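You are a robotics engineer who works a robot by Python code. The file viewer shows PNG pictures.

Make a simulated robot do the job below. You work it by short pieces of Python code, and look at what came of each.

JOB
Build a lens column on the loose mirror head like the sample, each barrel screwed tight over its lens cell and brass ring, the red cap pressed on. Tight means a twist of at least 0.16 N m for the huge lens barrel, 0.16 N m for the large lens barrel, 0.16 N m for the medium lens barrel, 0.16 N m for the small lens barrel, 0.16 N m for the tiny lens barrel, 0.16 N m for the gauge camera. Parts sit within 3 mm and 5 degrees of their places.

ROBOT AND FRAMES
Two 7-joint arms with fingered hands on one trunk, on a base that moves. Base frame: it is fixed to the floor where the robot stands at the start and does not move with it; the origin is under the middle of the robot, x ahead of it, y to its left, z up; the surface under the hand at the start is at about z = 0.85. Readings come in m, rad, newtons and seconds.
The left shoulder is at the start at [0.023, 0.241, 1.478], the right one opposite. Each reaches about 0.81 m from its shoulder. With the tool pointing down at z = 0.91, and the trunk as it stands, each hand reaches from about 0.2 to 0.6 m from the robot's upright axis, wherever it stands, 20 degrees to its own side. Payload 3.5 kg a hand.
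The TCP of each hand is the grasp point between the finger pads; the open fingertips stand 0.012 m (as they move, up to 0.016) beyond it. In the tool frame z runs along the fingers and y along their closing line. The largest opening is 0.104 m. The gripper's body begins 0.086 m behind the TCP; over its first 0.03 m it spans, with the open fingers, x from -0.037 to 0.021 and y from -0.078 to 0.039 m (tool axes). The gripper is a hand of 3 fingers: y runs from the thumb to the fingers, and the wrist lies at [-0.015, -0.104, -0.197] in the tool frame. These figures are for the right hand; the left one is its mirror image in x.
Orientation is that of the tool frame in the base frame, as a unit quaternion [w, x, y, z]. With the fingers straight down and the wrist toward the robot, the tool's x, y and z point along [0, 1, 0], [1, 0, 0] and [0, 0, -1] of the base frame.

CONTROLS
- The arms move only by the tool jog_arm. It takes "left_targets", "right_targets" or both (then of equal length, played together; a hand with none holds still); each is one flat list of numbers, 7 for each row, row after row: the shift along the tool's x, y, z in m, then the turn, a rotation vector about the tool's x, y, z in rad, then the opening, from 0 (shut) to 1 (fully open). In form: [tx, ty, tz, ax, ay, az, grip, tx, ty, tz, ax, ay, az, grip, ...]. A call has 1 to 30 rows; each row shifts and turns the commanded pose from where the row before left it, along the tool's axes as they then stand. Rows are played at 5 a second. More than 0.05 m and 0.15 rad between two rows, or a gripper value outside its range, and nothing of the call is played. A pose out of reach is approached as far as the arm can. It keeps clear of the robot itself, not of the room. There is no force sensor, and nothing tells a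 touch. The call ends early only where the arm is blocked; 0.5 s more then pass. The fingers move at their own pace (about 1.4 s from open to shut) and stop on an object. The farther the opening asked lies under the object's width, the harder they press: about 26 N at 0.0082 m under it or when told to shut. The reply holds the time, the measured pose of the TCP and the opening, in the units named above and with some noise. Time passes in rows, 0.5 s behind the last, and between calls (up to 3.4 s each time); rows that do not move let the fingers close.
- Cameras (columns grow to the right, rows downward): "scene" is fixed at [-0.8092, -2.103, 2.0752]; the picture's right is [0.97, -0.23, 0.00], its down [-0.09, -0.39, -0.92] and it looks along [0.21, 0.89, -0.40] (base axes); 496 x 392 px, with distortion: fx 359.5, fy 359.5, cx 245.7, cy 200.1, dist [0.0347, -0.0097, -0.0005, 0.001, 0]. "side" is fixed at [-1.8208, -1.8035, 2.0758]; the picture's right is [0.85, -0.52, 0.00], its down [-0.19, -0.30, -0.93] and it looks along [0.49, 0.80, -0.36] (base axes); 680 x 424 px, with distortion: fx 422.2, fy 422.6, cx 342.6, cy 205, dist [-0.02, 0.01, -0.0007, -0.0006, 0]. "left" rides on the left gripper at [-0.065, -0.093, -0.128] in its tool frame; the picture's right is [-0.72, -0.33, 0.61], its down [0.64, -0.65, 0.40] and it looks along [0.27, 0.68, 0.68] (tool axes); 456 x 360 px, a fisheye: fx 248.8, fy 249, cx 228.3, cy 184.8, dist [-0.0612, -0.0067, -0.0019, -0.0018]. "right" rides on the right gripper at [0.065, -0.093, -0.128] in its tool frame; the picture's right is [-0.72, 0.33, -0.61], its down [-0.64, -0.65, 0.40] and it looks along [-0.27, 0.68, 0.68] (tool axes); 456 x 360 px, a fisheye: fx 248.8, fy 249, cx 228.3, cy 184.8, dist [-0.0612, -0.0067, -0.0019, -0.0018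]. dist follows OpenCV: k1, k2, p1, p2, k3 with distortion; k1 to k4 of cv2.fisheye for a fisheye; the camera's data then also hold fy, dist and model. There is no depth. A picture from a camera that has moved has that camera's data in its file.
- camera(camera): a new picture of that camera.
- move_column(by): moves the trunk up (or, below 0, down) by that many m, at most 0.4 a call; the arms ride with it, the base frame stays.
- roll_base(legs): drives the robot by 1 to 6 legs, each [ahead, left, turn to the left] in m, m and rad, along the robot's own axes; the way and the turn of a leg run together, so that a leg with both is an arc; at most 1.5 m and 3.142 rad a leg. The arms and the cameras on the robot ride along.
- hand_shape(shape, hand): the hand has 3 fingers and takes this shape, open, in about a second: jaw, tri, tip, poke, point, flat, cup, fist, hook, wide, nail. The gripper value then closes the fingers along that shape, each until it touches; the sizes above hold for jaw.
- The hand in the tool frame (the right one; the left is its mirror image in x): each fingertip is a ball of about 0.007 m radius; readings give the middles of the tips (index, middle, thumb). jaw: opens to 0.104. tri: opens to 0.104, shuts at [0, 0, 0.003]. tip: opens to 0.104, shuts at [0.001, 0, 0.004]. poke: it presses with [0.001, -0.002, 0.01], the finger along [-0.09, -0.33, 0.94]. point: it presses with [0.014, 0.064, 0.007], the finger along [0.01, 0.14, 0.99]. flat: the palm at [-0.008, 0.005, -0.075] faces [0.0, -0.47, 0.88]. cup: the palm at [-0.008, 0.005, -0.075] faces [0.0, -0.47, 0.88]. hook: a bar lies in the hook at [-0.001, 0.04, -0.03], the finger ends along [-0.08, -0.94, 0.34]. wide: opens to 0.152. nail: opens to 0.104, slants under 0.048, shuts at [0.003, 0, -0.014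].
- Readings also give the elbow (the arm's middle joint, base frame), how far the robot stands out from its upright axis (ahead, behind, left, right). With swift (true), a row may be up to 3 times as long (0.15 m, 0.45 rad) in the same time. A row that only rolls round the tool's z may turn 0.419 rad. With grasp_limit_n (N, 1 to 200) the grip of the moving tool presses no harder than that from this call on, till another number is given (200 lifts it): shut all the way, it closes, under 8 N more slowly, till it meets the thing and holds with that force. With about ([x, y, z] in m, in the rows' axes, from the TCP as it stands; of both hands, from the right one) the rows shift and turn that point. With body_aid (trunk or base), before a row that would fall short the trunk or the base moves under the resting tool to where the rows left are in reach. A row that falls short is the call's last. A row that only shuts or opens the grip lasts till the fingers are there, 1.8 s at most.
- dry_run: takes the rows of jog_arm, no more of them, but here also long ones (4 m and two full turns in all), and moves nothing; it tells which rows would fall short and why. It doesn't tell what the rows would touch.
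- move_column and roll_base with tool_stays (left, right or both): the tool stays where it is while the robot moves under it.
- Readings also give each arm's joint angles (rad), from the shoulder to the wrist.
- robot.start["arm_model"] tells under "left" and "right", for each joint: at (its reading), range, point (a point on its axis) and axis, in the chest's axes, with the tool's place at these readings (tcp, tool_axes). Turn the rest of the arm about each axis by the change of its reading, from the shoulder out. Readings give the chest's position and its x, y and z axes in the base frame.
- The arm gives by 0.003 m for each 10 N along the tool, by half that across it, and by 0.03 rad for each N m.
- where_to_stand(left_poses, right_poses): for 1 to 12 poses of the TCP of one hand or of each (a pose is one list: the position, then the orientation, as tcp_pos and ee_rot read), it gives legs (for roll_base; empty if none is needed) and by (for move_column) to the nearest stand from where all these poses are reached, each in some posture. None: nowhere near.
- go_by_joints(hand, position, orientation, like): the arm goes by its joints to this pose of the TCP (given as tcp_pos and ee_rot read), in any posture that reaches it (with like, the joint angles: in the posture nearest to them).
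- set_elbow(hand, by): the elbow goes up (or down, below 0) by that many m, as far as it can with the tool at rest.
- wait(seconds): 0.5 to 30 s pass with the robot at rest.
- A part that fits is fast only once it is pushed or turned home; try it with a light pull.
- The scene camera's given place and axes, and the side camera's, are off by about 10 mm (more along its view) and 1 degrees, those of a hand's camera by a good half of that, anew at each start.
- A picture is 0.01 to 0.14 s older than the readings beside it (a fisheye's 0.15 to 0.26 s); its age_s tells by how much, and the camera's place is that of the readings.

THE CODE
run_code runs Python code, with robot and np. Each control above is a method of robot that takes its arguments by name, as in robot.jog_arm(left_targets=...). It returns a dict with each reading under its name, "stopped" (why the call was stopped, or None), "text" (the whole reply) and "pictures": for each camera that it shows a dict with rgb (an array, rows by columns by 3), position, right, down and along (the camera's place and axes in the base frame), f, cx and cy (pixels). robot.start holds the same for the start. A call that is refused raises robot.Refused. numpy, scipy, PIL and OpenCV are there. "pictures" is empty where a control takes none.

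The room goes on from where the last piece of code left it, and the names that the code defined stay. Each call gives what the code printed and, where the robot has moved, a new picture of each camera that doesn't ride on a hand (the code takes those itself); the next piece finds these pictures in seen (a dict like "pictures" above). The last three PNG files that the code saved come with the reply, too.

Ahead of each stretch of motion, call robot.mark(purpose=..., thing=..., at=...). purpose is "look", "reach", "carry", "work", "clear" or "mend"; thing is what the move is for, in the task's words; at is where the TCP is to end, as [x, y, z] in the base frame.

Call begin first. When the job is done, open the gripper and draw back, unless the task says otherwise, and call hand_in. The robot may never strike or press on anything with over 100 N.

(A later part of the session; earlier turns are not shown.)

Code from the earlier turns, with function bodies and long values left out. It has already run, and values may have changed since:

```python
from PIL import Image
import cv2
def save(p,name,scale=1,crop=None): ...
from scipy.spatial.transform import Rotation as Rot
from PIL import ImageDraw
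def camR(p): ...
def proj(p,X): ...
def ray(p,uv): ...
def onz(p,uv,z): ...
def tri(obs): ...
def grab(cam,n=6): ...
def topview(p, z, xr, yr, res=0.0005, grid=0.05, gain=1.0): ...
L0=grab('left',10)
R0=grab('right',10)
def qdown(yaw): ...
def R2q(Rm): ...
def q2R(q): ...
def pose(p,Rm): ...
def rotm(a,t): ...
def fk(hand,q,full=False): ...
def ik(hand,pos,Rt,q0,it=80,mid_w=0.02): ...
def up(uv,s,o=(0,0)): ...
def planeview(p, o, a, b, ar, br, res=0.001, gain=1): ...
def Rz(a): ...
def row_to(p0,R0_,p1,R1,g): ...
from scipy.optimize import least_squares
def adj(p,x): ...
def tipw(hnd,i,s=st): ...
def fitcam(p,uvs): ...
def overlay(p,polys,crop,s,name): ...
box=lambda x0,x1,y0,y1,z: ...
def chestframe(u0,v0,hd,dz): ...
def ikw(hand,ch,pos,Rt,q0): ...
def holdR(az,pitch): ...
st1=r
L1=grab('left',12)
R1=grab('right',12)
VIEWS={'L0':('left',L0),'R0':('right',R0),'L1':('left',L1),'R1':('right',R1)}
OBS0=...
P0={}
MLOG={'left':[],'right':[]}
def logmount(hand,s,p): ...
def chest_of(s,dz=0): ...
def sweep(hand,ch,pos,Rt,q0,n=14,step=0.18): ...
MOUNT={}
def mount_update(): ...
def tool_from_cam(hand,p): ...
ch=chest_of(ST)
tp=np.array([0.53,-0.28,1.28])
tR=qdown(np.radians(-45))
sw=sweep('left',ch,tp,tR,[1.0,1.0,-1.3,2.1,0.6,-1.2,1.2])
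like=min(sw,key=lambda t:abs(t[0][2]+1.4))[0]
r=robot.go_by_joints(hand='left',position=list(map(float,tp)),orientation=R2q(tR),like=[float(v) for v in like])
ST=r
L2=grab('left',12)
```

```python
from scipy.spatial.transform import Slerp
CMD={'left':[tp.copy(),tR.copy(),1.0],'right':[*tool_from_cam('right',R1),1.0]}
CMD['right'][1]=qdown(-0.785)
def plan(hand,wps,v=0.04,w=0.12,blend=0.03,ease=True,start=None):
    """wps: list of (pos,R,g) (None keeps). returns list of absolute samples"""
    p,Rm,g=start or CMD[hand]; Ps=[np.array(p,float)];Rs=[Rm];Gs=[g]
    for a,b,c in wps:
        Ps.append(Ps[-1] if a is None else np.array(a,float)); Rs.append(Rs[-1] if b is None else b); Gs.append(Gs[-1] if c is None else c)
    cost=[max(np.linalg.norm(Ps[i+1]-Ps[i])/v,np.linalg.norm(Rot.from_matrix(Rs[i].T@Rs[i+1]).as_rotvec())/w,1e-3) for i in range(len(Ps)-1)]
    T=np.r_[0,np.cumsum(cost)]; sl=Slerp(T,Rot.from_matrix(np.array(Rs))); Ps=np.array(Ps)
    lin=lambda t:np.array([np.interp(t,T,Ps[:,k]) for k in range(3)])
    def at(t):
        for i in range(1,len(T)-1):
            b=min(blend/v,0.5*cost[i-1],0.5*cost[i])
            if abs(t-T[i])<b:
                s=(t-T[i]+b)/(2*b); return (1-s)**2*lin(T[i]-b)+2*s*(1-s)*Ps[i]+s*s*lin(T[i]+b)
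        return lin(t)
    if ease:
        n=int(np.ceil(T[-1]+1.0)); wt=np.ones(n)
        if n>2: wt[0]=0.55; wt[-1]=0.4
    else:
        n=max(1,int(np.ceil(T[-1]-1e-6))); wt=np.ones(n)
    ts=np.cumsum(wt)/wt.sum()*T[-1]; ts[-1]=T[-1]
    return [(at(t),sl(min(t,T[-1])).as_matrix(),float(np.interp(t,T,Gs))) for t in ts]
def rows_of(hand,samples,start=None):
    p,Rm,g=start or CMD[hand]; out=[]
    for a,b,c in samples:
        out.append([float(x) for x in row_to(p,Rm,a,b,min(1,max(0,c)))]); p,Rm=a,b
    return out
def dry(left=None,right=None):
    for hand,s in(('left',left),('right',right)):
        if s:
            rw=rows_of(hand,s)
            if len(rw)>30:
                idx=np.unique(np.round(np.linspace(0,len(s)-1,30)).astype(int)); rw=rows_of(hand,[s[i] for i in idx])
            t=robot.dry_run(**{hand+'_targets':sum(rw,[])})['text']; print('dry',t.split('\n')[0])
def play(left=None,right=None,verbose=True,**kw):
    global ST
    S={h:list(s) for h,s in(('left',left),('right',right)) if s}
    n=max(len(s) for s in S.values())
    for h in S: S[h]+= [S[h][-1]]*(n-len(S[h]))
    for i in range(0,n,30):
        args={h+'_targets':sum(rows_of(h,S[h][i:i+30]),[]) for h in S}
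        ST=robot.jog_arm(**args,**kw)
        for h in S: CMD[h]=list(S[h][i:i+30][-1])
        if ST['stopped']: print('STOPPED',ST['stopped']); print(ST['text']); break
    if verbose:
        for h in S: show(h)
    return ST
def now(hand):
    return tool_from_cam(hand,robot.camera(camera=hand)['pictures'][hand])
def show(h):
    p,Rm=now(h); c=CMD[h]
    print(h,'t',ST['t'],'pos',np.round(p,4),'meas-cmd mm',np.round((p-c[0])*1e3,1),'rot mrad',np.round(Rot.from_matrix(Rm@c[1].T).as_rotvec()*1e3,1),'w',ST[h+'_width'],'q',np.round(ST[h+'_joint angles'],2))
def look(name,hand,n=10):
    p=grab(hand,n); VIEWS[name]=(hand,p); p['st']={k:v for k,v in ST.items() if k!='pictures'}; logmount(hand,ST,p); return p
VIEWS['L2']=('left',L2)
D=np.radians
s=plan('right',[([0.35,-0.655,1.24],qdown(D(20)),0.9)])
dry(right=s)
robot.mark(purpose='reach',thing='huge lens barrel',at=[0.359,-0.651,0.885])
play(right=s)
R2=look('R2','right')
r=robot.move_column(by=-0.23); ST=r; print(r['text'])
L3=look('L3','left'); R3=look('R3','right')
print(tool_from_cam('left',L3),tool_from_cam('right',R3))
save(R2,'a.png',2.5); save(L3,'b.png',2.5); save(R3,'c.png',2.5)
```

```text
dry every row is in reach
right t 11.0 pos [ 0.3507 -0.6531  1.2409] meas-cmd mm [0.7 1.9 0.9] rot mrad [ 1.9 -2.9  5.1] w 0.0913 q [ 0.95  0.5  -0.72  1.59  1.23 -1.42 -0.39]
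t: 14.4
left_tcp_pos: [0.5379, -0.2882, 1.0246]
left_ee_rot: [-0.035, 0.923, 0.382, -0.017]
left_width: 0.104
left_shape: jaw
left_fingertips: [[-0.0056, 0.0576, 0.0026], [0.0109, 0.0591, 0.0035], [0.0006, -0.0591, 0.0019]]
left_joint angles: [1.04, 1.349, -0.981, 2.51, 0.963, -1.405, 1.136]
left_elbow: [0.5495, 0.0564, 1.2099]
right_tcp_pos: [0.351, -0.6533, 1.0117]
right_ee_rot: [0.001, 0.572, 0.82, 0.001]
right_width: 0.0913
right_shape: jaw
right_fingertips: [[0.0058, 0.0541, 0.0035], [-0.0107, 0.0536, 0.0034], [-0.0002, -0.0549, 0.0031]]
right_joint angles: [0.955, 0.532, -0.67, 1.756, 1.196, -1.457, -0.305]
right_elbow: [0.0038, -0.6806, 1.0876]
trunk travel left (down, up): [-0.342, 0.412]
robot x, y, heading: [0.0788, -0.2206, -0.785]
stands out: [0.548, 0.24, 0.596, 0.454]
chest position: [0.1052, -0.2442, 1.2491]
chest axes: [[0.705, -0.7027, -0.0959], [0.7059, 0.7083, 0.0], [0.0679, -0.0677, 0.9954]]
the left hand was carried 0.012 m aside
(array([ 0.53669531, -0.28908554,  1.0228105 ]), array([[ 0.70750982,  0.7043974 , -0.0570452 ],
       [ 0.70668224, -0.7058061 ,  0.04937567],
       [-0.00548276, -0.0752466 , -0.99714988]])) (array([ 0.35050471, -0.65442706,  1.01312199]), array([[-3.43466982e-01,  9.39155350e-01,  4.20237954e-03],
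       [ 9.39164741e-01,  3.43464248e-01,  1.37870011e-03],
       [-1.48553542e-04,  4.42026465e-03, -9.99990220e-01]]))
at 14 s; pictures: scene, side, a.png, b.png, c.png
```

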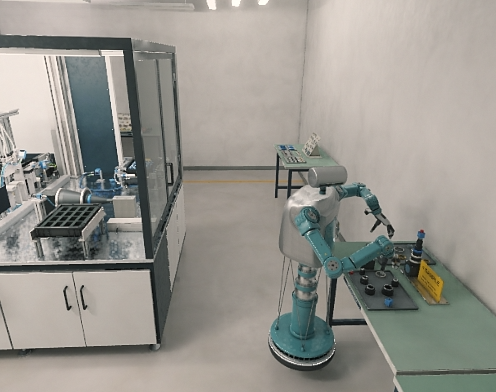

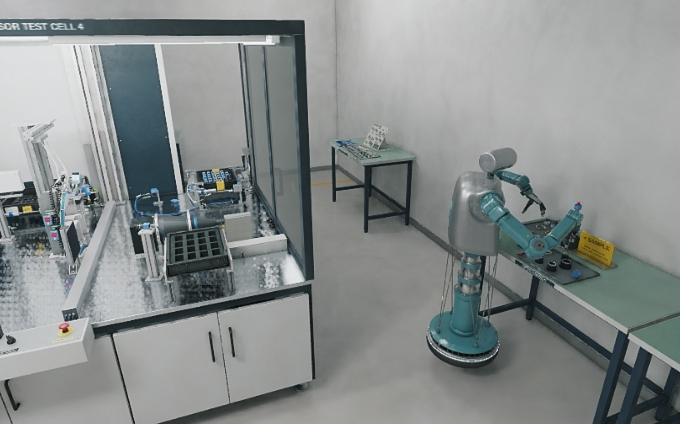

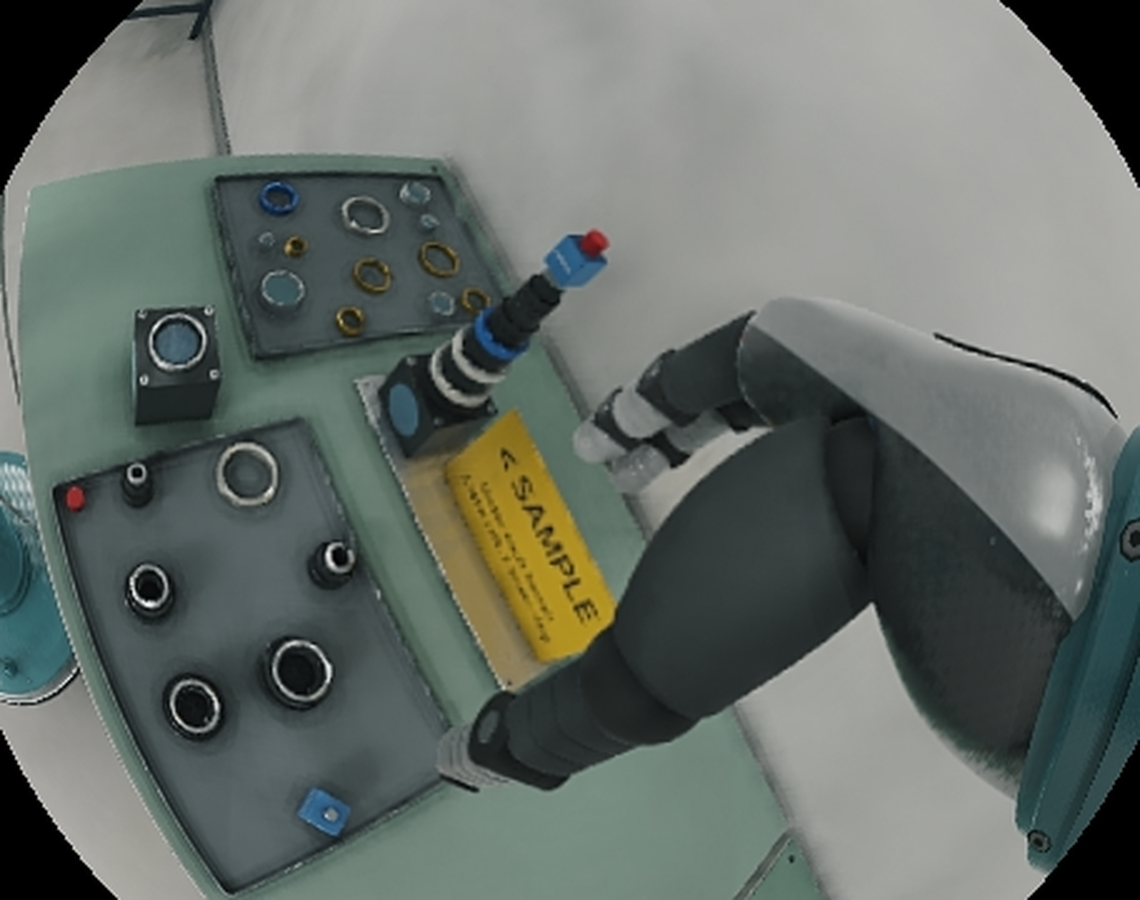

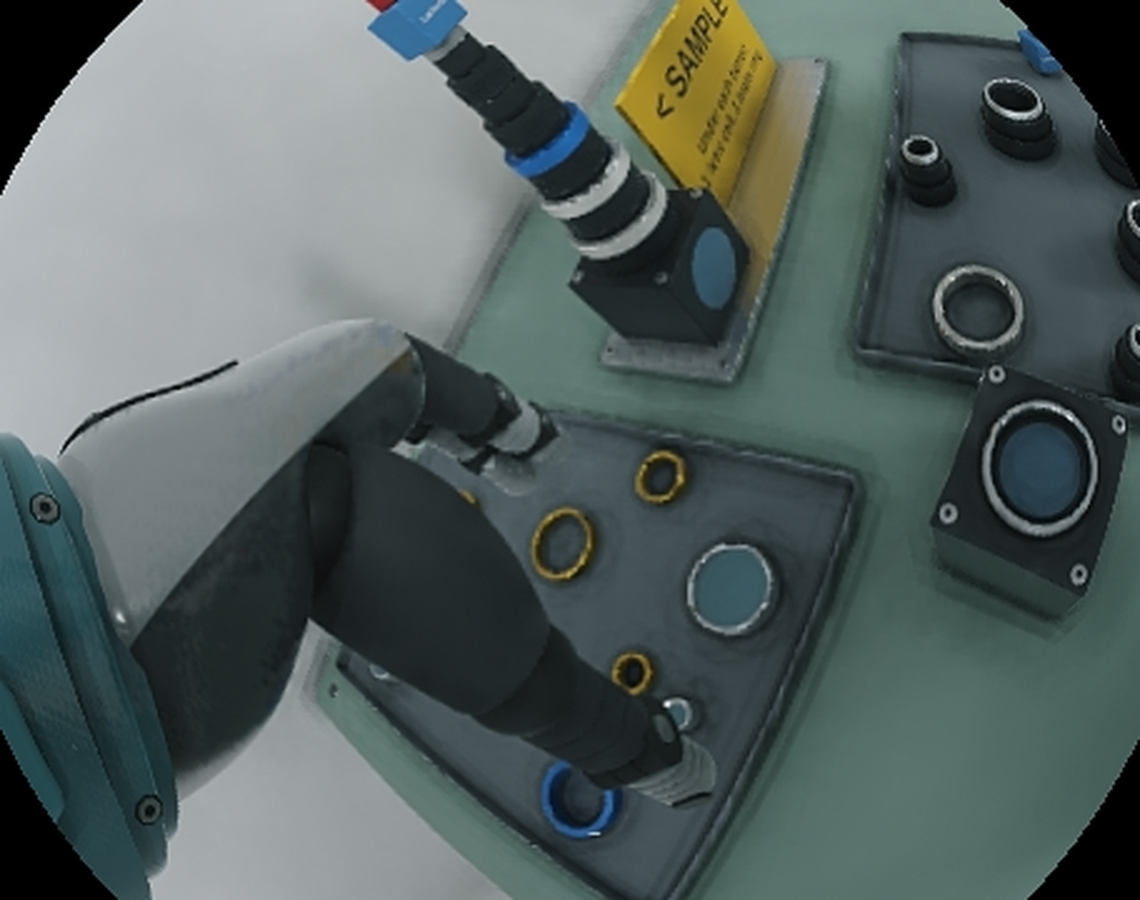

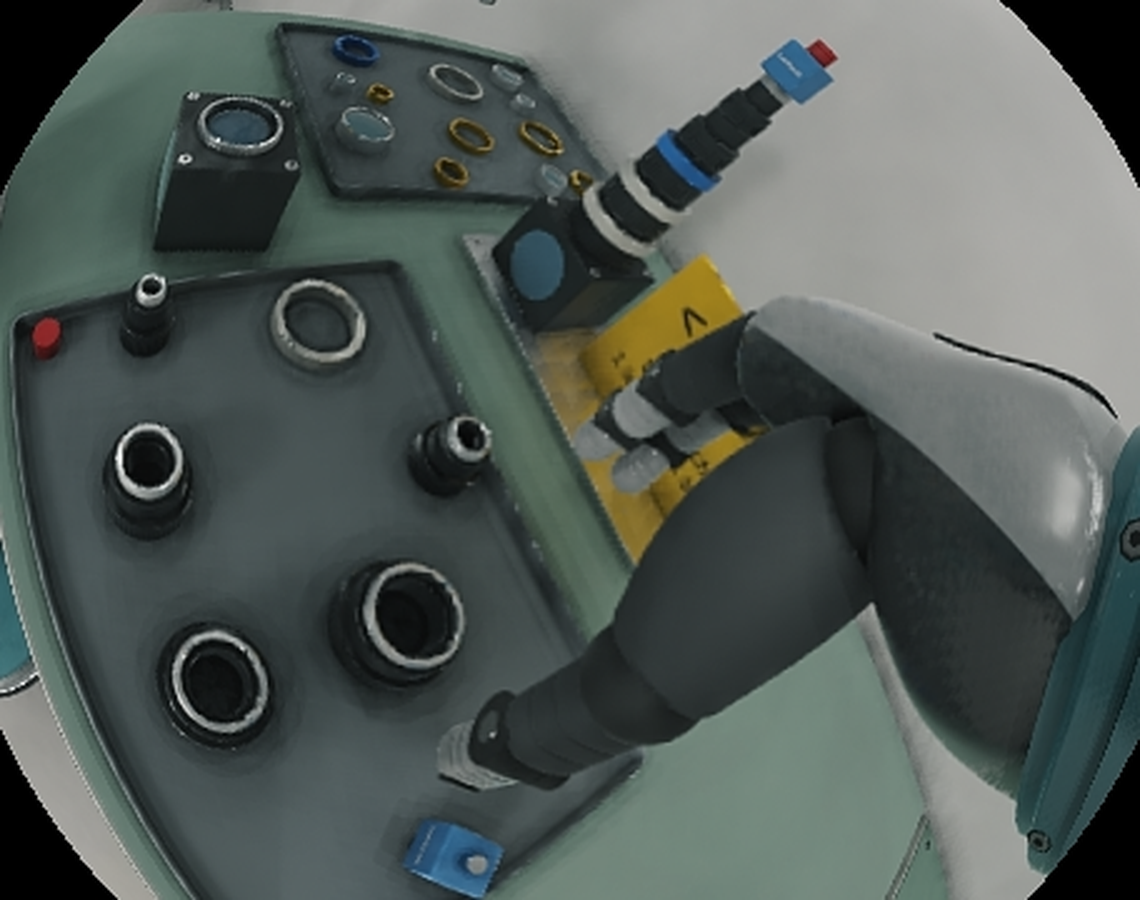

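```python
add={'L2':{'blue':(749,791),'cell1':(847,660),'brass5':(785,713),'cell5':(815,736),'brass1':(646,615),'brass2':(735,633),'brass3':(653,550),'brass4':(802,591),'cell3':(694,560),'cell4':(613,663),'whiteB':(1001,488),'bar5':(1098,517),'bar2':(1123,342),'bar1':(1048,320),'bar3':(1121,428),'bar4':(979,372),'head':(1021,601),'cam':(1075,242)},
'R2':{'blue':(278,197),'whiteA':(365,214),'cell1':(283,287),'brass5':(295,245),'cell5':(266,238),'brass1':(439,257),'brass2':(372,273),'brass4':(349,319),'cell2':(415,192),'cell3':(441,301),'cell4':(429,220),'whiteB':(247,473),'bar5':(136,472),'bar2':(194,706),'bar1':(300,671),'bar3':(149,586),'bar4':(339,556),'head':(178,341),'cam':(331,814)},
'L3':{'cell1':(731,588),'brass5':(632,673),'brass2':(563,543),'brass4':(660,476),'whiteB':(978,307),'bar1':(1013,99),'bar4':(920,150),'head':(1039,468)},
'R3':{'blue':(356,48),'whiteA':(455,81),'cell1':(366,125),'brass5':(380,91),'brass1':(541,136),'brass2':(471,133),'brass4':(451,170),'cell2':(507,73),'cell3':(552,176),'whiteB':(318,322),'bar5':(151,288),'bar2':(220,681),'bar1':(414,615),'bar3':(149,460),'bar4':(468,438),'head':(240,124),'cam':(478,863)}}
for v,d in add.items():
    for k,uv in d.items(): OBS0[k][v]=uv
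OBS0['s1']={'R0':(389,463),'L2':(971,626),'R2':(208,311),'L3':(948,513),'R3':(286,103)}
OBS0['s2']={'R0':(437,535),'L2':(1004,550),'R2':(214,374),'L3':(996,374),'R3':(292,165)}
OBS0['s3']={'R0':(375,578),'L2':(1068,577),'R2':(144,380),'L3':(1119,424),'R3':(185,159)}
OBS0['s4']={'R0':(323,500),'L2':(1035,657),'R2':(141,315),'L3':(1079,574),'R3':(193,96)}
OBS0['tscrew']={'L0':(727,348),'R0':(452,176),'R2':(434,168),'L3':(333,690)}
del OBS0['cap']
CAL={'left':np.zeros(6),'right':np.zeros(6)}
def cal(hand,p,x=None):
    x=CAL[hand] if x is None else x
    q=dict(p); Rn=camR(p); Rm=Rot.from_rotvec(x[:3]).as_matrix()@Rn
    q['right'],q['down'],q['along']=Rm; q['position']=np.array(p['position'])+Rn.T@x[3:6]; return q
def cv(name): return cal(*VIEWS[name])
names=list(OBS0)
X0=np.array([tri([(VIEWS[v][1],up(uv,2.5)) for v,uv in OBS0[k].items()])[0] for k in names])
def resid(x):
    c={'left':x[:6],'right':x[6:12]}; X=x[12:].reshape(-1,3); out=[]
    for v,(hand,p) in VIEWS.items():
        idx=[i for i,k in enumerate(names) if v in OBS0[k]]
        if idx: out.append((proj(cal(hand,p,c[hand]),X[idx])-np.array([up(OBS0[names[i]][v],2.5) for i in idx])).ravel()/0.4)
    out.append(np.r_[x[:3]/0.01,x[3:6]/0.006,x[6:9]/0.01,x[9:12]/0.006])
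    return np.concatenate(out)
sol=least_squares(resid,np.r_[np.zeros(12),X0.ravel()],loss='soft_l1',x_scale=0.001)
print('rms px',np.std(sol.fun[:-12])*0.4); print(np.round(sol.x[:12]*1e3,1))
cov=np.linalg.inv(sol.jac.T@sol.jac); print(np.round(np.sqrt(np.diag(cov))[:12]*1e3,1))
CAL={'left':sol.x[:6],'right':sol.x[6:12]}
P0={k:X for k,X in zip(names,sol.x[12:].reshape(-1,3))}
for k in names: print(k,np.round(P0[k],4))
```

```text
rms px 0.793774897531681
[ 1.1  9.7  3.5  4.6  6.5 -0.7 -0.4 -2.1 -3.6 -9.8 10.   4.5]
[1.9 1.9 1.4 3.1 2.  4.2 1.7 1.6 1.2 3.5 2.5 3.9]
blue [ 0.6252 -0.1728  0.848 ]
whiteA [ 0.7322 -0.2318  0.8476]
cell1 [ 0.5641 -0.311   0.8513]
brass5 [ 0.6136 -0.2539  0.8466]
cell5 [ 0.575  -0.2388  0.8553]
brass1 [ 0.8017 -0.3249  0.8456]
brass2 [ 0.6889 -0.3231  0.8467]
brass3 [ 0.8234 -0.4037  0.836 ]
brass4 [ 0.6272 -0.3729  0.8459]
cell2 [ 0.833  -0.2099  0.8534]
cell3 [ 0.7554 -0.3916  0.8501]
cell4 [ 0.8202 -0.265   0.8525]
whiteB [ 0.4323 -0.4825  0.8453]
bar5 [ 0.3286 -0.4443  0.8761]
bar2 [ 0.2724 -0.6238  0.8704]
bar1 [ 0.3675 -0.6495  0.8717]
bar3 [ 0.2939 -0.5291  0.8731]
bar4 [ 0.4556 -0.5915  0.8732]
cam [ 0.306  -0.7519  0.8813]
head [ 0.4048 -0.3631  0.9081]
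s1 [ 0.4465 -0.3433  0.9062]
s2 [ 0.425  -0.4061  0.9061]
s3 [ 0.3615 -0.3845  0.9065]
s4 [ 0.3832 -0.3214  0.9064]
tscrew [ 0.9169 -0.1497  0.8395]
at 14 s; pictures: none, as the robot has not moved
```

```python
for v,(hand,p) in VIEWS.items():
    print(v,p['spread'].round(5),p['age_s'],' '.join('%s(%.1f,%.1f)'%(k,*(proj(cv(v),P0[k])-up(OBS0[k][v],2.5))) for k in names if v in OBS0[k]))
for h_ in MLOG:
    for a,b in MLOG[h_]: print(h_,np.round(a,4),np.round(Rot.from_matrix(b@MOUNT[h_][1].T).as_rotvec()*1e3,1))
```

```text
L0 [0. 0. 0.] 0.222 blue(0.0,0.6) whiteA(0.0,0.2) cell1(-0.4,1.1) brass5(0.0,1.0) cell5(-0.2,0.7) brass1(0.3,0.4) brass2(0.1,0.7) brass3(-0.6,-0.0) brass4(-0.1,1.0) cell2(-0.1,-0.1) cell3(-0.3,0.5) cell4(-0.1,-0.0) tscrew(0.0,-0.0)
R0 [0. 0. 0.] 0.234 blue(-0.2,-0.4) whiteA(0.1,-0.4) cell1(-0.5,-0.1) brass5(-0.5,-0.3) cell5(0.1,-0.3) brass1(0.0,-0.9) brass2(0.1,-0.4) brass3(0.6,0.3) brass4(-0.0,-0.5) cell2(0.0,-0.1) cell3(-0.2,-0.0) cell4(-0.2,-0.7) whiteB(-0.1,0.2) bar5(-0.1,-0.1) bar2(-0.9,0.2) cam(-0.8,-0.3) head(-0.1,-0.6) s1(-0.3,-0.3) s2(0.0,-0.7) s3(-0.1,0.0) s4(-0.3,0.2) tscrew(-0.5,-0.9)
L1 [0. 0. 0.] 0.235 whiteA(0.7,2.7) brass1(-0.3,2.6) brass2(0.2,1.9) brass3(0.0,1.3) brass4(-0.5,1.8) cell2(0.8,2.4) cell3(-0.0,2.2) cell4(-0.0,1.8) whiteB(-0.9,0.8) bar5(-0.7,0.7) bar2(-1.4,-0.2) bar1(-1.8,0.1) bar3(-1.8,0.6) bar4(-1.5,0.5) cam(-1.3,-0.2)
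R1 [0. 0. 0.] 0.246 brass3(-2.0,0.6) brass4(-2.1,-0.2) cell3(-2.4,-0.6) whiteB(-0.8,-0.7) bar5(-0.4,0.0) bar2(0.9,-0.1) bar1(0.2,-0.6) bar3(0.1,0.9) bar4(-0.7,-0.6) cam(1.2,-0.8)
L2 [0. 0. 0.] 0.224 blue(0.0,-1.8) cell1(0.2,-1.4) brass5(0.1,-1.7) cell5(0.2,-1.9) brass1(-0.2,-1.9) brass2(0.1,-2.2) brass3(-0.1,-2.6) brass4(0.3,-1.9) cell3(0.3,-1.8) cell4(0.1,-2.1) whiteB(0.7,-1.1) bar5(0.3,-0.8) bar2(1.5,-0.1) bar1(0.9,-0.2) bar3(1.0,-0.4) bar4(0.4,-1.4) cam(1.7,-1.0) head(-0.1,-0.8) s1(0.2,-1.7) s2(0.2,-1.8) s3(0.2,-1.2) s4(0.4,-1.4)
R2 [0. 0. 0.] 0.237 blue(0.5,0.2) whiteA(0.4,0.9) cell1(-0.4,0.9) brass5(0.6,0.2) cell5(0.0,0.0) brass1(0.2,1.3) brass2(0.2,0.8) brass4(0.9,0.6) cell2(0.8,0.6) cell3(0.6,1.5) cell4(0.1,1.0) whiteB(0.2,1.2) bar5(-0.0,0.3) bar2(-0.3,0.6) bar1(0.4,0.7) bar3(-0.3,-0.0) bar4(0.3,1.3) cam(0.1,1.7) head(-0.3,0.1) s1(0.2,-0.0) s2(0.2,0.1) s3(-0.3,-0.2) s4(0.3,-0.5) tscrew(-0.1,0.2)
L3 [0. 0. 0.] 0.229 cell1(-0.5,-0.3) brass5(-0.2,-0.1) brass2(-0.3,0.1) brass4(0.2,0.0) whiteB(0.3,0.7) bar1(0.8,1.0) bar4(0.3,0.8) head(0.2,0.1) s1(-0.1,0.0) s2(0.0,0.2) s3(-0.2,0.1) s4(-0.3,0.1) tscrew(-0.0,-0.3)
R3 [0. 0. 0.] 0.24 blue(-0.1,-0.1) whiteA(0.2,-0.1) cell1(0.0,-0.3) brass5(-0.2,-0.1) brass1(-0.3,0.1) brass2(-0.1,0.0) brass4(0.2,0.2) cell2(0.0,-0.2) cell3(0.2,0.0) whiteB(1.0,0.1) bar5(0.1,0.2) bar2(0.1,-0.4) bar1(-0.1,-0.1) bar3(0.4,0.0) bar4(0.2,0.1) cam(-1.3,-0.2) head(0.1,0.1) s1(-0.3,0.0) s2(-0.2,0.0) s3(0.1,0.0) s4(-0.1,-0.0)
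left [-0.0637 -0.0935 -0.1255] [1.4 0.  1.7]
left [-0.0665 -0.0921 -0.1279] [-0.1  0.6  1.5]
left [-0.0657 -0.0931 -0.1286] [0.1 3.1 1.9]
left [-0.0663 -0.0934 -0.126 ] [-2.1  0.9  1. ]
right [ 0.0641 -0.0944 -0.129 ] [-3.7 -1.   1. ]
right [ 0.0642 -0.0926 -0.1268] [2.3 1.6 2.3]
right [ 0.0659 -0.0921 -0.1282] [ 1.8 -0.6  2.5]
right [ 0.0643 -0.0939 -0.1293] [-0.  -1.6 -2. ]
at 14 s; pictures: none, as the robot has not moved
```

```python
L3b=grab('left',10); R3b=grab('right',10)
for a,b in((L3,L3b),(R3,R3b)):
    print(a['position'],b['position'],np.round(Rot.from_matrix(camR(a)@camR(b).T).as_rotvec()*1e3,2))
    g1=cv2.cvtColor(a['rgb'].astype(np.float32),cv2.COLOR_RGB2GRAY); g2=cv2.cvtColor(b['rgb'].astype(np.float32),cv2.COLOR_RGB2GRAY)
    print(np.std(g1-g2),cv2.phaseCorrelate(g1[10:170,230:440] if a is L3 else g1[10:300,10:220],g2[10:170,230:440] if a is L3 else g2[10:300,10:220]))
x=robot.camera(camera='left'); print({k:v for k,v in x.items() if k!='pictures'},x['pictures']['left']['age_s'])
vn=list(VIEWS)
def resid2(x):
    c={'left':x[:6],'right':x[6:12]}; dv=x[12:12+6*len(vn)].reshape(-1,6); X=x[12+6*len(vn):].reshape(-1,3); out=[]
    for j,v in enumerate(vn):
        hand,p=VIEWS[v]
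        idx=[i for i,k in enumerate(names) if v in OBS0[k]]
        if idx: out.append((proj(adj(cal(hand,p,c[hand]),dv[j]),X[idx])-np.array([up(OBS0[names[i]][v],2.5) for i in idx])).ravel()/0.3)
    out.append(np.r_[x[:3]/0.01,x[3:6]/0.006,x[6:9]/0.01,x[9:12]/0.006,(dv/np.array([.004]*3+[.002]*3)).ravel()])
    return np.concatenate(out)
sol=least_squares(resid2,np.r_[np.zeros(12+6*len(vn)),X0.ravel()],x_scale=0.001)
print('rms px',np.std(sol.fun[:-12-6*len(vn)])*0.3); print(np.round(sol.x[:12]*1e3,1))
for v,d in zip(vn,sol.x[12:12+6*len(vn)].reshape(-1,6)): print(v,np.round(d*1e3,1))
for k,X in zip(names,sol.x[12+6*len(vn):].reshape(-1,3)): print(k,np.round(X,4))
```

```text
[ 0.4325 -0.2757  1.1578] [ 0.4325 -0.2757  1.1578] [0. 0. 0.]
0.64530563 ((-0.0023709260973419077, 0.00019393532218714427), 1.0003953842239248)
[ 0.2403 -0.6255  1.1407] [ 0.2403 -0.6255  1.1407] [0. 0. 0.]
0.5455488 ((0.0004048835345997759, -0.002381524342126795), 0.9997996800622823)
{'stopped': None, 'text': 'taken', 'taken': ''} 0.229
rms px 0.2288428235758218
[-2.1  0.5 -1.8 -7.8  1.3  0.4  0.3 -4.  -3.3 -3.1  3.1  2.8]
L0 [ 0.4 -3.  -6.3  0.  -0.6 -0.4]
R0 [ 1.  -2.1 -3.3 -0.3  0.6 -1.6]
L1 [-0.1  2.3 18.   1.9  1.8 -0.1]
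R1 [ 0.7 -2.5 16.7 -0.4 -1.1  2.5]
L2 [-1.  -0.1 -8.7  0.6 -1.5  0.9]
R2 [-1.3  5.1 -9.6  0.1 -0.3  0.8]
L3 [ 2.8  0.  -3.6 -1.4  0.6  0.2]
R3 [-2.8 -3.6 -4.4 -0.5  0.6 -2.2]
blue [ 0.6335 -0.1747  0.8537]
whiteA [ 0.7392 -0.2343  0.8544]
cell1 [ 0.5703 -0.3132  0.8589]
brass5 [ 0.6207 -0.2564  0.8535]
cell5 [ 0.5828 -0.2404  0.8604]
brass1 [ 0.8053 -0.329   0.8548]
brass2 [ 0.6936 -0.3261  0.8552]
brass3 [ 0.8197 -0.4044  0.8515]
brass4 [ 0.6317 -0.3752  0.8545]
cell2 [ 0.8389 -0.2133  0.8611]
cell3 [ 0.758  -0.3946  0.8603]
cell4 [ 0.8243 -0.269   0.8614]
whiteB [ 0.4368 -0.4828  0.8542]
bar5 [ 0.334  -0.4446  0.8842]
bar2 [ 0.2772 -0.6229  0.8817]
bar1 [ 0.3708 -0.6485  0.8829]
bar3 [ 0.2986 -0.5297  0.8839]
bar4 [ 0.4589 -0.5912  0.8833]
cam [ 0.3106 -0.7494  0.8927]
head [ 0.4108 -0.3642  0.9151]
s1 [ 0.4529 -0.3445  0.913 ]
s2 [ 0.4305 -0.4072  0.9134]
s3 [ 0.3673 -0.3851  0.9137]
s4 [ 0.3896 -0.322   0.9129]
tscrew [ 0.927  -0.155   0.8439]
at 14 s; pictures: none, as the robot has not moved
```

```python
def ba(prior):
    vn=[v for v in VIEWS if any(v in OBS0[k] for k in names)]
    pr=np.array([prior.get(v,[.001]*3+[.0004]*3) for v in vn])
    def f(x):
        c={'left':x[:6],'right':x[6:12]}; dv=x[12:12+6*len(vn)].reshape(-1,6); X=x[12+6*len(vn):].reshape(-1,3); out=[]
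        for j,v in enumerate(vn):
            hand,p=VIEWS[v]; idx=[i for i,k in enumerate(names) if v in OBS0[k]]
            out.append((proj(adj(cal(hand,p,c[hand]),dv[j]),X[idx])-np.array([up(OBS0[names[i]][v],2.5) for i in idx])).ravel()/0.3)
        out.append(np.r_[x[:3]/0.01,x[3:6]/0.006,x[6:9]/0.01,x[9:12]/0.006,(dv/pr).ravel()])
        return np.concatenate(out)
    sol=least_squares(f,np.r_[np.zeros(12+6*len(vn)),X0.ravel()],x_scale=0.001)
    print('rms px',np.std(sol.fun[:-12-6*len(vn)])*0.3); print(np.round(sol.x[:12]*1e3,1)); print(np.round(np.sqrt(np.diag(np.linalg.inv(sol.jac.T@sol.jac)))[:12]*1e3,1))
    for v,d in zip(vn,sol.x[12:12+6*len(vn)].reshape(-1,6)): print(v,np.round(d*1e3,1))
    return {'left':sol.x[:6],'right':sol.x[6:12]},{k:X for k,X in zip(names,sol.x[12+6*len(vn):].reshape(-1,3))}
loose=[.03]*3+[.01]*3; med=[.006]*3+[.002]*3
CAL,P0=ba({'L1':loose,'R1':loose,'L2':med,'R2':med})
for k in names: print(k,np.round(P0[k],4))
def sideview(p,c,hw,zr,res=0.0003,gain=1.0,gamma=1.0,ticks=True):
    c=np.array([c[0],c[1],0.]); d=c-np.array(p['position']); d[2]=0; d/=np.linalg.norm(d); a=np.array([d[1],-d[0],0])
    q=dict(p); q['rgb']=255*(np.clip(p['rgb'],0,255)/255)**gamma
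    im=planeview(q,c,a,[0,0,1],(-hw,hw),zr,res,gain); dr=ImageDraw.Draw(im)
    if ticks:
        for z in np.arange(np.ceil(zr[0]/0.01)*0.01,zr[1],0.01):
            r=(zr[1]-z)/res; dr.line([(0,r),(8,r)],fill=(255,255,0)); dr.text((10,r-5),'%.2f'%z,fill=(255,255,0))
        for t in np.arange(-0.1,0.101,0.01):
            cc=(t+hw)/res; dr.line([(cc,im.height-(14 if abs(t)<1e-6 else 7)),(cc,im.height)],fill=(255,255,0))
    return im
def hcat(ims):
    o=Image.new('RGB',(sum(i.width for i in ims),max(i.height for i in ims))); x=0
    for i in ims: o.paste(i,(x,0)); x+=i.width
    return o
def vcat(ims):
    o=Image.new('RGB',(max(i.width for i in ims),sum(i.height for i in ims))); y=0
    for i in ims: o.paste(i,(0,y)); y+=i.height
    return o
SP,res=tri([(cv('L0'),up((1030,64),2.5)),(cv('R3'),up((829,49),2.5)),(cv('R2'),up((597,239),2.5)),(cv('L2'),up((678,286),2.5))]); print(SP,res)
hcat([sideview(cv(v),SP,0.06,(0.83,1.16),0.0003,gamma=0.6) for v in['L3','R3','R2']]).save('a.png')
def zoom(p,X,half=40,s=8,gamma=1.0):
    uv=proj(p,np.array(X)); x0,y0=int(round(uv[0]))-half,int(round(uv[1]))-half
    im=Image.fromarray((255*(np.clip(p['rgb'],0,255)/255)**gamma).astype(np.uint8)).crop((x0,y0,x0+2*half,y0+2*half))
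    return im.resize((2*half*s,2*half*s),Image.BICUBIC)
vcat([hcat([zoom(cv('R3'),P0['bar1'],40,7,.5),zoom(cv('R3'),P0['bar3'],40,7,.5)]),hcat([zoom(cv('L3'),P0['head'],40,7,.5),zoom(cv('R3'),P0['head'],40,7,.5)])]).save('b.png')
```

```text
rms px 0.2238498448022992
[-2.5 -0.9 -2.5 -4.3  0.4 -2.1  1.  -5.4 -1.9 -3.3  5.3  2.5]
[3.8 3.  3.  2.7 2.4 3.4 2.5 3.7 3.  3.3 2.3 3.4]
L0 [ 0.2 -0.1 -0.5 -0.   0.  -0.1]
R0 [ 0.4  0.  -0.1 -0.   0.  -0.1]
L1 [-2.4  5.4 24.6  6.6  1.9  1.5]
R1 [ 8.3 -1.6 25.6  1.5 -9.5  5. ]
L2 [-4.3  0.7 -3.7  2.4 -1.3 -0.1]
R2 [-0.2  8.5 -5.4  1.1 -0.3  2.5]
L3 [ 0.1  0.2  0.6 -0.1  0.1  0.1]
R3 [-0.3 -0.4  0.1 -0.  -0.   0. ]
blue [ 0.6284 -0.1769  0.8554]
whiteA [ 0.7337 -0.2359  0.856 ]
cell1 [ 0.5662 -0.315   0.8607]
brass5 [ 0.6161 -0.2584  0.8553]
cell5 [ 0.5783 -0.2426  0.8622]
brass1 [ 0.8    -0.3298  0.8562]
brass2 [ 0.6888 -0.3274  0.8569]
brass3 [ 0.814  -0.4045  0.8537]
brass4 [ 0.6275 -0.3764  0.8563]
cell2 [ 0.8328 -0.2146  0.8623]
cell3 [ 0.7533 -0.3952  0.8618]
cell4 [ 0.8185 -0.2701  0.8627]
whiteB [ 0.4341 -0.4844  0.856 ]
bar5 [ 0.3316 -0.4467  0.886 ]
bar2 [ 0.2756 -0.6249  0.8837]
bar1 [ 0.3691 -0.65    0.8848]
bar3 [ 0.2966 -0.5318  0.8858]
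bar4 [ 0.4566 -0.5924  0.885 ]
cam [ 0.3095 -0.7508  0.8948]
head [ 0.408  -0.3661  0.9166]
s1 [ 0.4498 -0.3463  0.9145]
s2 [ 0.4277 -0.4089  0.9149]
s3 [ 0.3647 -0.3871  0.9153]
s4 [ 0.3867 -0.3242  0.9145]
tscrew [ 0.9206 -0.1564  0.8447]
[ 0.63789707 -0.50881538  1.14630466] [array([ 0. , -0.1]), array([-2. , -0.6]), array([0.2, 0.4]), array([-0.7, -1.3])]
at 14 s; pictures: a.png, b.png
```

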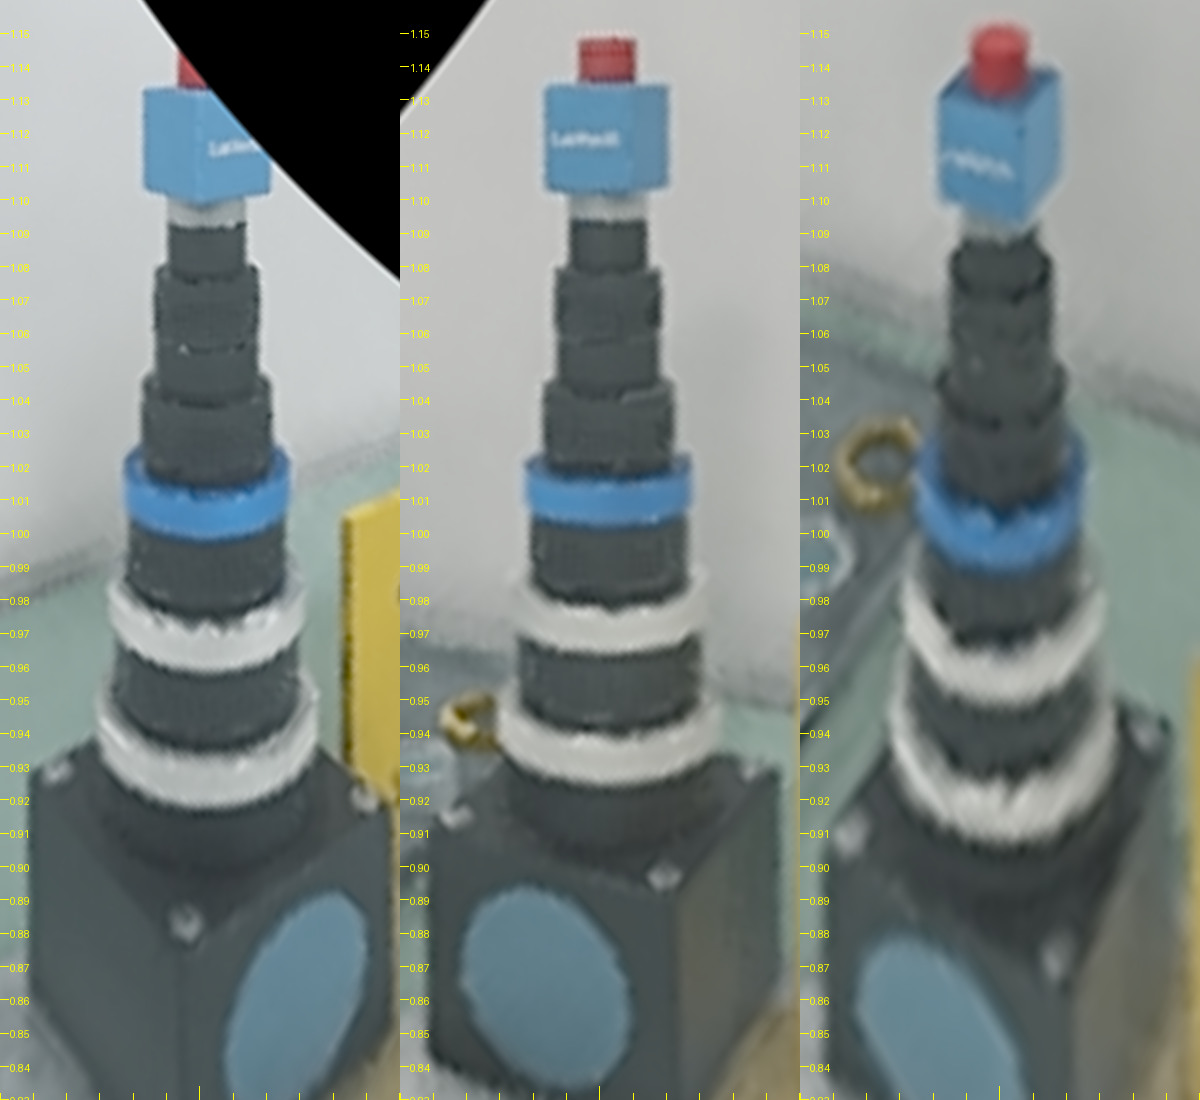

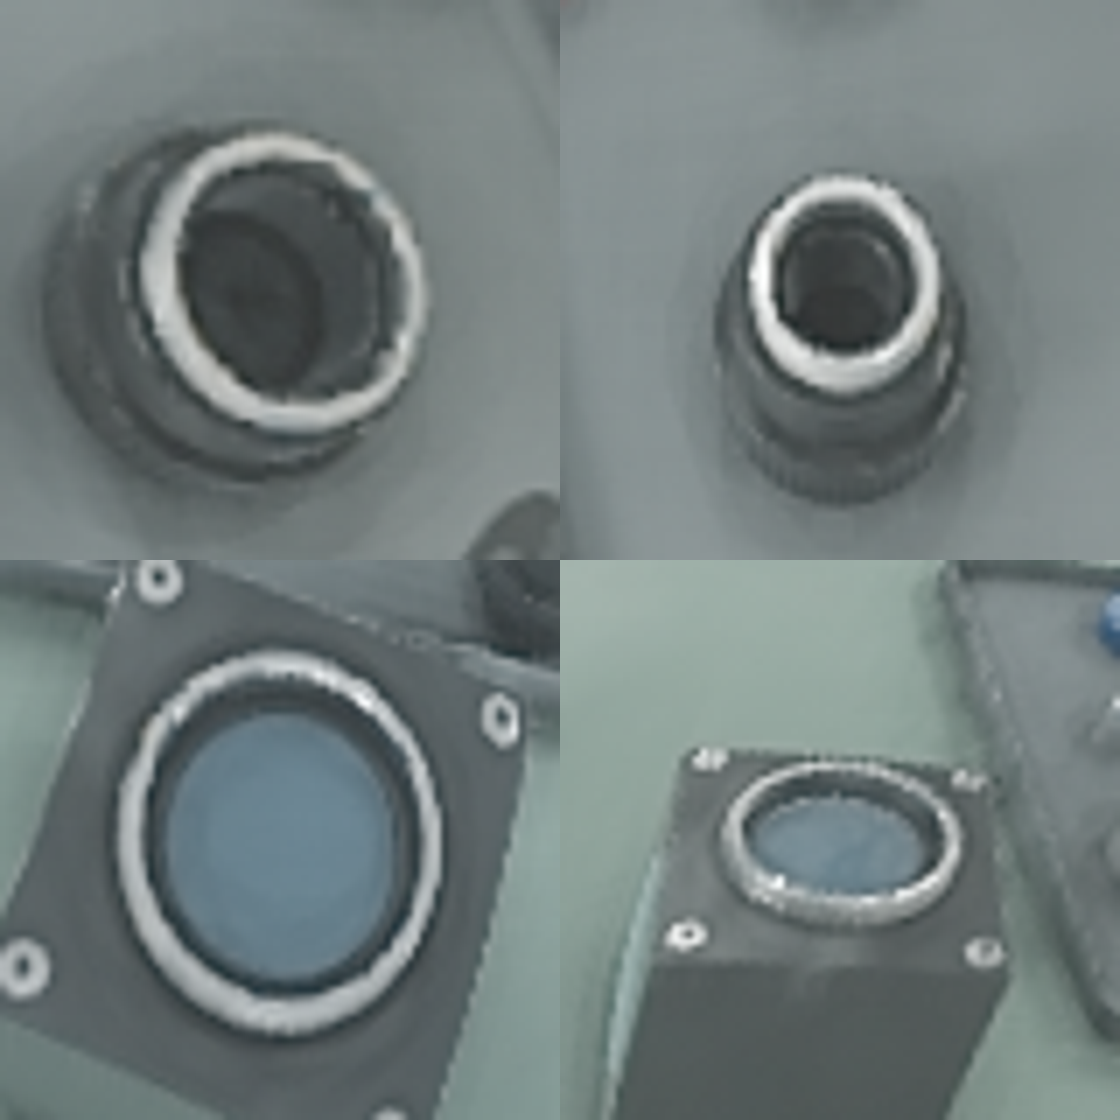

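```python
from scipy.ndimage import gaussian_filter, binary_dilation, map_coordinates
def cast(o,dirs,cyls):
    """o,dirs in the object's frame. cyls: (ro,ri,z0,z1,cx,cy). label 0=bg, 1+3i top, 2+3i outer, 3+3i inner"""
    n=len(dirs); tb=np.full(n,9.,np.float32); lab=np.zeros(n,np.int16)
    dx,dy,dz=dirs[:,0],dirs[:,1],dirs[:,2]; a=dx*dx+dy*dy
    for i,cy in enumerate(cyls):
        ro,ri,z0,z1=cy[:4]; ox=o[0]-(cy[4] if len(cy)>4 else 0); oy=o[1]-(cy[5] if len(cy)>4 else 0)
        b=ox*dx+oy*dy; c0=ox*ox+oy*oy
        t=((z1 if o[2]>z1 else z0)-o[2])/dz; r2=c0+2*b*t+a*t*t
        m=(r2<ro*ro)&(r2>=ri*ri-1e-12)&(t>0)&(t<tb); tb[m]=t[m]; lab[m]=1+3*i
        for r,sg,l in((ro,-1,2),(ri,1,3)):
            if r<=0: continue
            disc=b*b-a*(c0-r*r); t=(-b+sg*np.sqrt(np.maximum(disc,0)))/a; z=o[2]+t*dz
            m=(disc>0)&(z>=z0)&(z<=z1)&(t>0)&(t<tb); tb[m]=t[m]; lab[m]=l+3*i
    return lab,tb
class Patch:
    def __init__(s,p,c,cyls,Rm=np.eye(3),margin=4,ss=3,mask=None,keep=None):
        s.p=p; s.ss=ss; ph=np.linspace(0,2*np.pi,40)
        pts=np.concatenate([np.c_[cy[0]*np.cos(ph),cy[0]*np.sin(ph),0*ph+z] for cy in cyls for z in cy[2:4]])@Rm.T+c
        uv=proj(p,pts); H,Wd=p['rgb'].shape[:2]
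        s.x0,s.y0=np.maximum(np.floor(uv.min(0)).astype(int)-margin-3,0); s.x1,s.y1=np.minimum(np.ceil(uv.max(0)).astype(int)+margin+4,[Wd,H])
        s.w,s.h=s.x1-s.x0,s.y1-s.y0
        gx=s.x0+(np.arange(s.w*ss)+.5)/ss-.5; gy=s.y0+(np.arange(s.h*ss)+.5)/ss-.5
        G=np.stack(np.meshgrid(gx,gy),-1).reshape(-1,2)+np.random.RandomState(0).uniform(-.5,.5,(s.w*s.h*ss*ss,2))/ss
        s.dirs=ray(p,G).astype(np.float32); s.img=np.asarray(p['rgb'],np.float32)[s.y0:s.y1,s.x0:s.x1]
        lab,_=cast(Rm.T@(np.array(p['position'])-c),s.dirs@Rm.astype(np.float32),cyls)
        sil=(lab>0).reshape(s.h,ss,s.w,ss).any((1,3))
        s.m=binary_dilation(sil,iterations=margin)&(s.img.sum(2)>6)
        if mask is not None: s.m&=~mask[s.y0:s.y1,s.x0:s.x1]
        uc=proj(p,np.array(c)+Rm[:,2]*np.mean([cy[3] for cy in cyls])); yy,xx=np.mgrid[s.y0:s.y1,s.x0:s.x1]
        ang=np.arctan2(yy-uc[1],xx-uc[0]); s.harm=[np.ones_like(ang),np.cos(ang),np.sin(ang),np.cos(2*ang),np.sin(2*ang)]
        s.nl=1+3*len(cyls); s.W=np.ones(s.m.sum())
    def cover(s,c,cyls,Rm):
        lab,_=cast(Rm.T@(np.array(s.p['position'])-c),s.dirs@Rm.astype(np.float32),cyls); lab=lab.reshape(s.h*s.ss,s.w*s.ss); out=[]
        for l in range(s.nl):
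            m=cv2.resize((lab==l).astype(np.float32),(s.w,s.h),interpolation=cv2.INTER_AREA)
            if m.any():
                m=cv2.GaussianBlur(m,(0,0),PSF[0]); m=m+PSF[1]*(m-cv2.GaussianBlur(m,(0,0),PSF[2]))
            out.append(m)
        return out
    def colours(s,cov,nh=3):
        B=np.stack([(m*h)[s.m] for m in cov for h in s.harm[:nh]],1); Y=s.img[s.m]; w=s.W[:,None]
        reg=np.tile([1e-3]+[1.0]*(nh-1),len(cov))
        co=np.linalg.solve((B*w).T@B+np.diag(reg),(B*w).T@Y)
        s.col=[sum(h[...,None]*co[l*nh+k] for k,h in enumerate(s.harm[:nh])) for l in range(len(cov))]; s.co=co
    def synth(s,cov): return sum(m[...,None]*c for m,c in zip(cov,s.col))
PSF=[0.65,0.5,1.3]
def rfit(views,model,x0,step=None,it=8,masks=None,margin=4,prior=None,nh=3,ss=3,scale=10):
    """model(x)->(c,cyls,Rm)"""
    x=np.array(x0,float); step=np.full(len(x),0.0003) if step is None else np.array(step)
    for k in range(it):
        if k in(0,3):
            c,cy,Rm=model(x); PS=[Patch(p,c,cy,Rm,margin,ss,None if masks is None else masks[j]) for j,p in enumerate(views)]
        Hs=np.zeros((len(x),len(x))); g=np.zeros(len(x)); rms=[]
        for P in PS:
            cov=P.cover(*model(x))
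            for _ in range(2):
                P.colours(cov,nh); res=(P.img-P.synth(cov))[P.m]; P.W=1/(1+(res**2).mean(1)/(scale*(2.5 if k<2 else 1))**2)
            J=[]
            for i in range(len(x)):
                e=np.zeros(len(x)); e[i]=step[i]
                J.append((P.synth(P.cover(*model(x+e)))-P.synth(P.cover(*model(x-e))))[P.m]/2)
            J=np.stack(J,-1); Jw=J*P.W[:,None,None]
            Hs+=np.einsum('nci,ncj->ij',Jw,J); g+=np.einsum('nci,nc->i',Jw,res); rms.append(np.sqrt((res**2).mean()))
        Hs/=400.; g/=400.
        if prior is not None:
            pw=(step/np.array(prior))**2; Hs+=np.diag(pw); g-=pw*(x-x0)/step
        dxs=np.linalg.solve(Hs+1e-3*np.eye(len(x)),g); x=x+np.clip(dxs*1.3,-4,4)*step
    sd=np.sqrt(np.diag(np.linalg.inv(Hs+1e-3*np.eye(len(x)))))*step
    ims=[]
    for P in PS:
        sy=P.synth(P.cover(*model(x))); sy[~P.m]=P.img[~P.m]*0.5
        a=np.vstack([P.img,sy]); a=255*(np.clip(a,0,255)/255)**0.7; k=max(2,int(300/max(P.w,P.h)))
        ims.append(Image.fromarray(a.astype(np.uint8)).resize((P.w*k,2*P.h*k),Image.BICUBIC))
    return x,sd,np.round(rms,1),hcat(ims)
I3=np.eye(3); mm=lambda x:np.round(np.array(x)*1e3,2)
import time; t0=time.time()
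ims=[]
x,sd,rms,im=rfit([cv('L3'),cv('R3')],lambda x:(x[:3],[(x[3],x[4],-x[5],0),(x[6],0,-x[5]-0.001,-x[5])],I3),[*P0['head']+[0,0,.002],0.027,0.024,0.004,0.02]); print('head',mm(x),mm(sd),rms); ims.append(im)
x,sd,rms,im=rfit([cv('L3'),cv('R3')],lambda x:(x[:3],[(x[3],x[4],-x[5],0),(x[4],0,-x[5],0)],I3),[*P0['cell1'],0.0235,0.020,0.012]); print('cell1',mm(x),mm(sd),rms); ims.append(im)
x,sd,rms,im=rfit([cv('L3'),cv('R3')],lambda x:(x[:3],[(x[3],x[4],-x[5],0)],I3),[*P0['brass2'],0.0235,0.019,0.007]); print('brass2',mm(x),mm(sd),rms); ims.append(im)
x,sd,rms,im=rfit([cv('L3'),cv('R3')],lambda x:(x[:3],[(x[3],x[4],-x[5],0)],I3),[*P0['whiteB'],0.029,0.024,0.010]); print('whiteB',mm(x),mm(sd),rms); ims.append(im)
vcat([hcat(ims[:2]),hcat(ims[2:])]).save('a.png'); print(time.time()-t0)
```

```text
head [ 407.38 -366.45  919.62   27.73   24.62    4.51   19.8 ] [0.02 0.02 0.03 0.02 0.02 0.1  0.05] [10.3 20.9]
cell1 [ 566.95 -315.03  861.95   24.22   21.81   10.96] [0.07 0.05 0.13 0.04 0.06 0.47] [10.8 12.5]
brass2 [ 691.13 -327.98  856.48   24.23   19.94   10.19] [0.16 0.07 0.18 0.08 0.09 0.19] [12.2  9. ]
whiteB [ 434.08 -484.09  858.38   29.28   24.15   18.85] [0.03 0.03 0.04 0.03 0.03 0.33] [15.6 14.1]
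4.335107088088989
at 14 s; pictures: a.png
```

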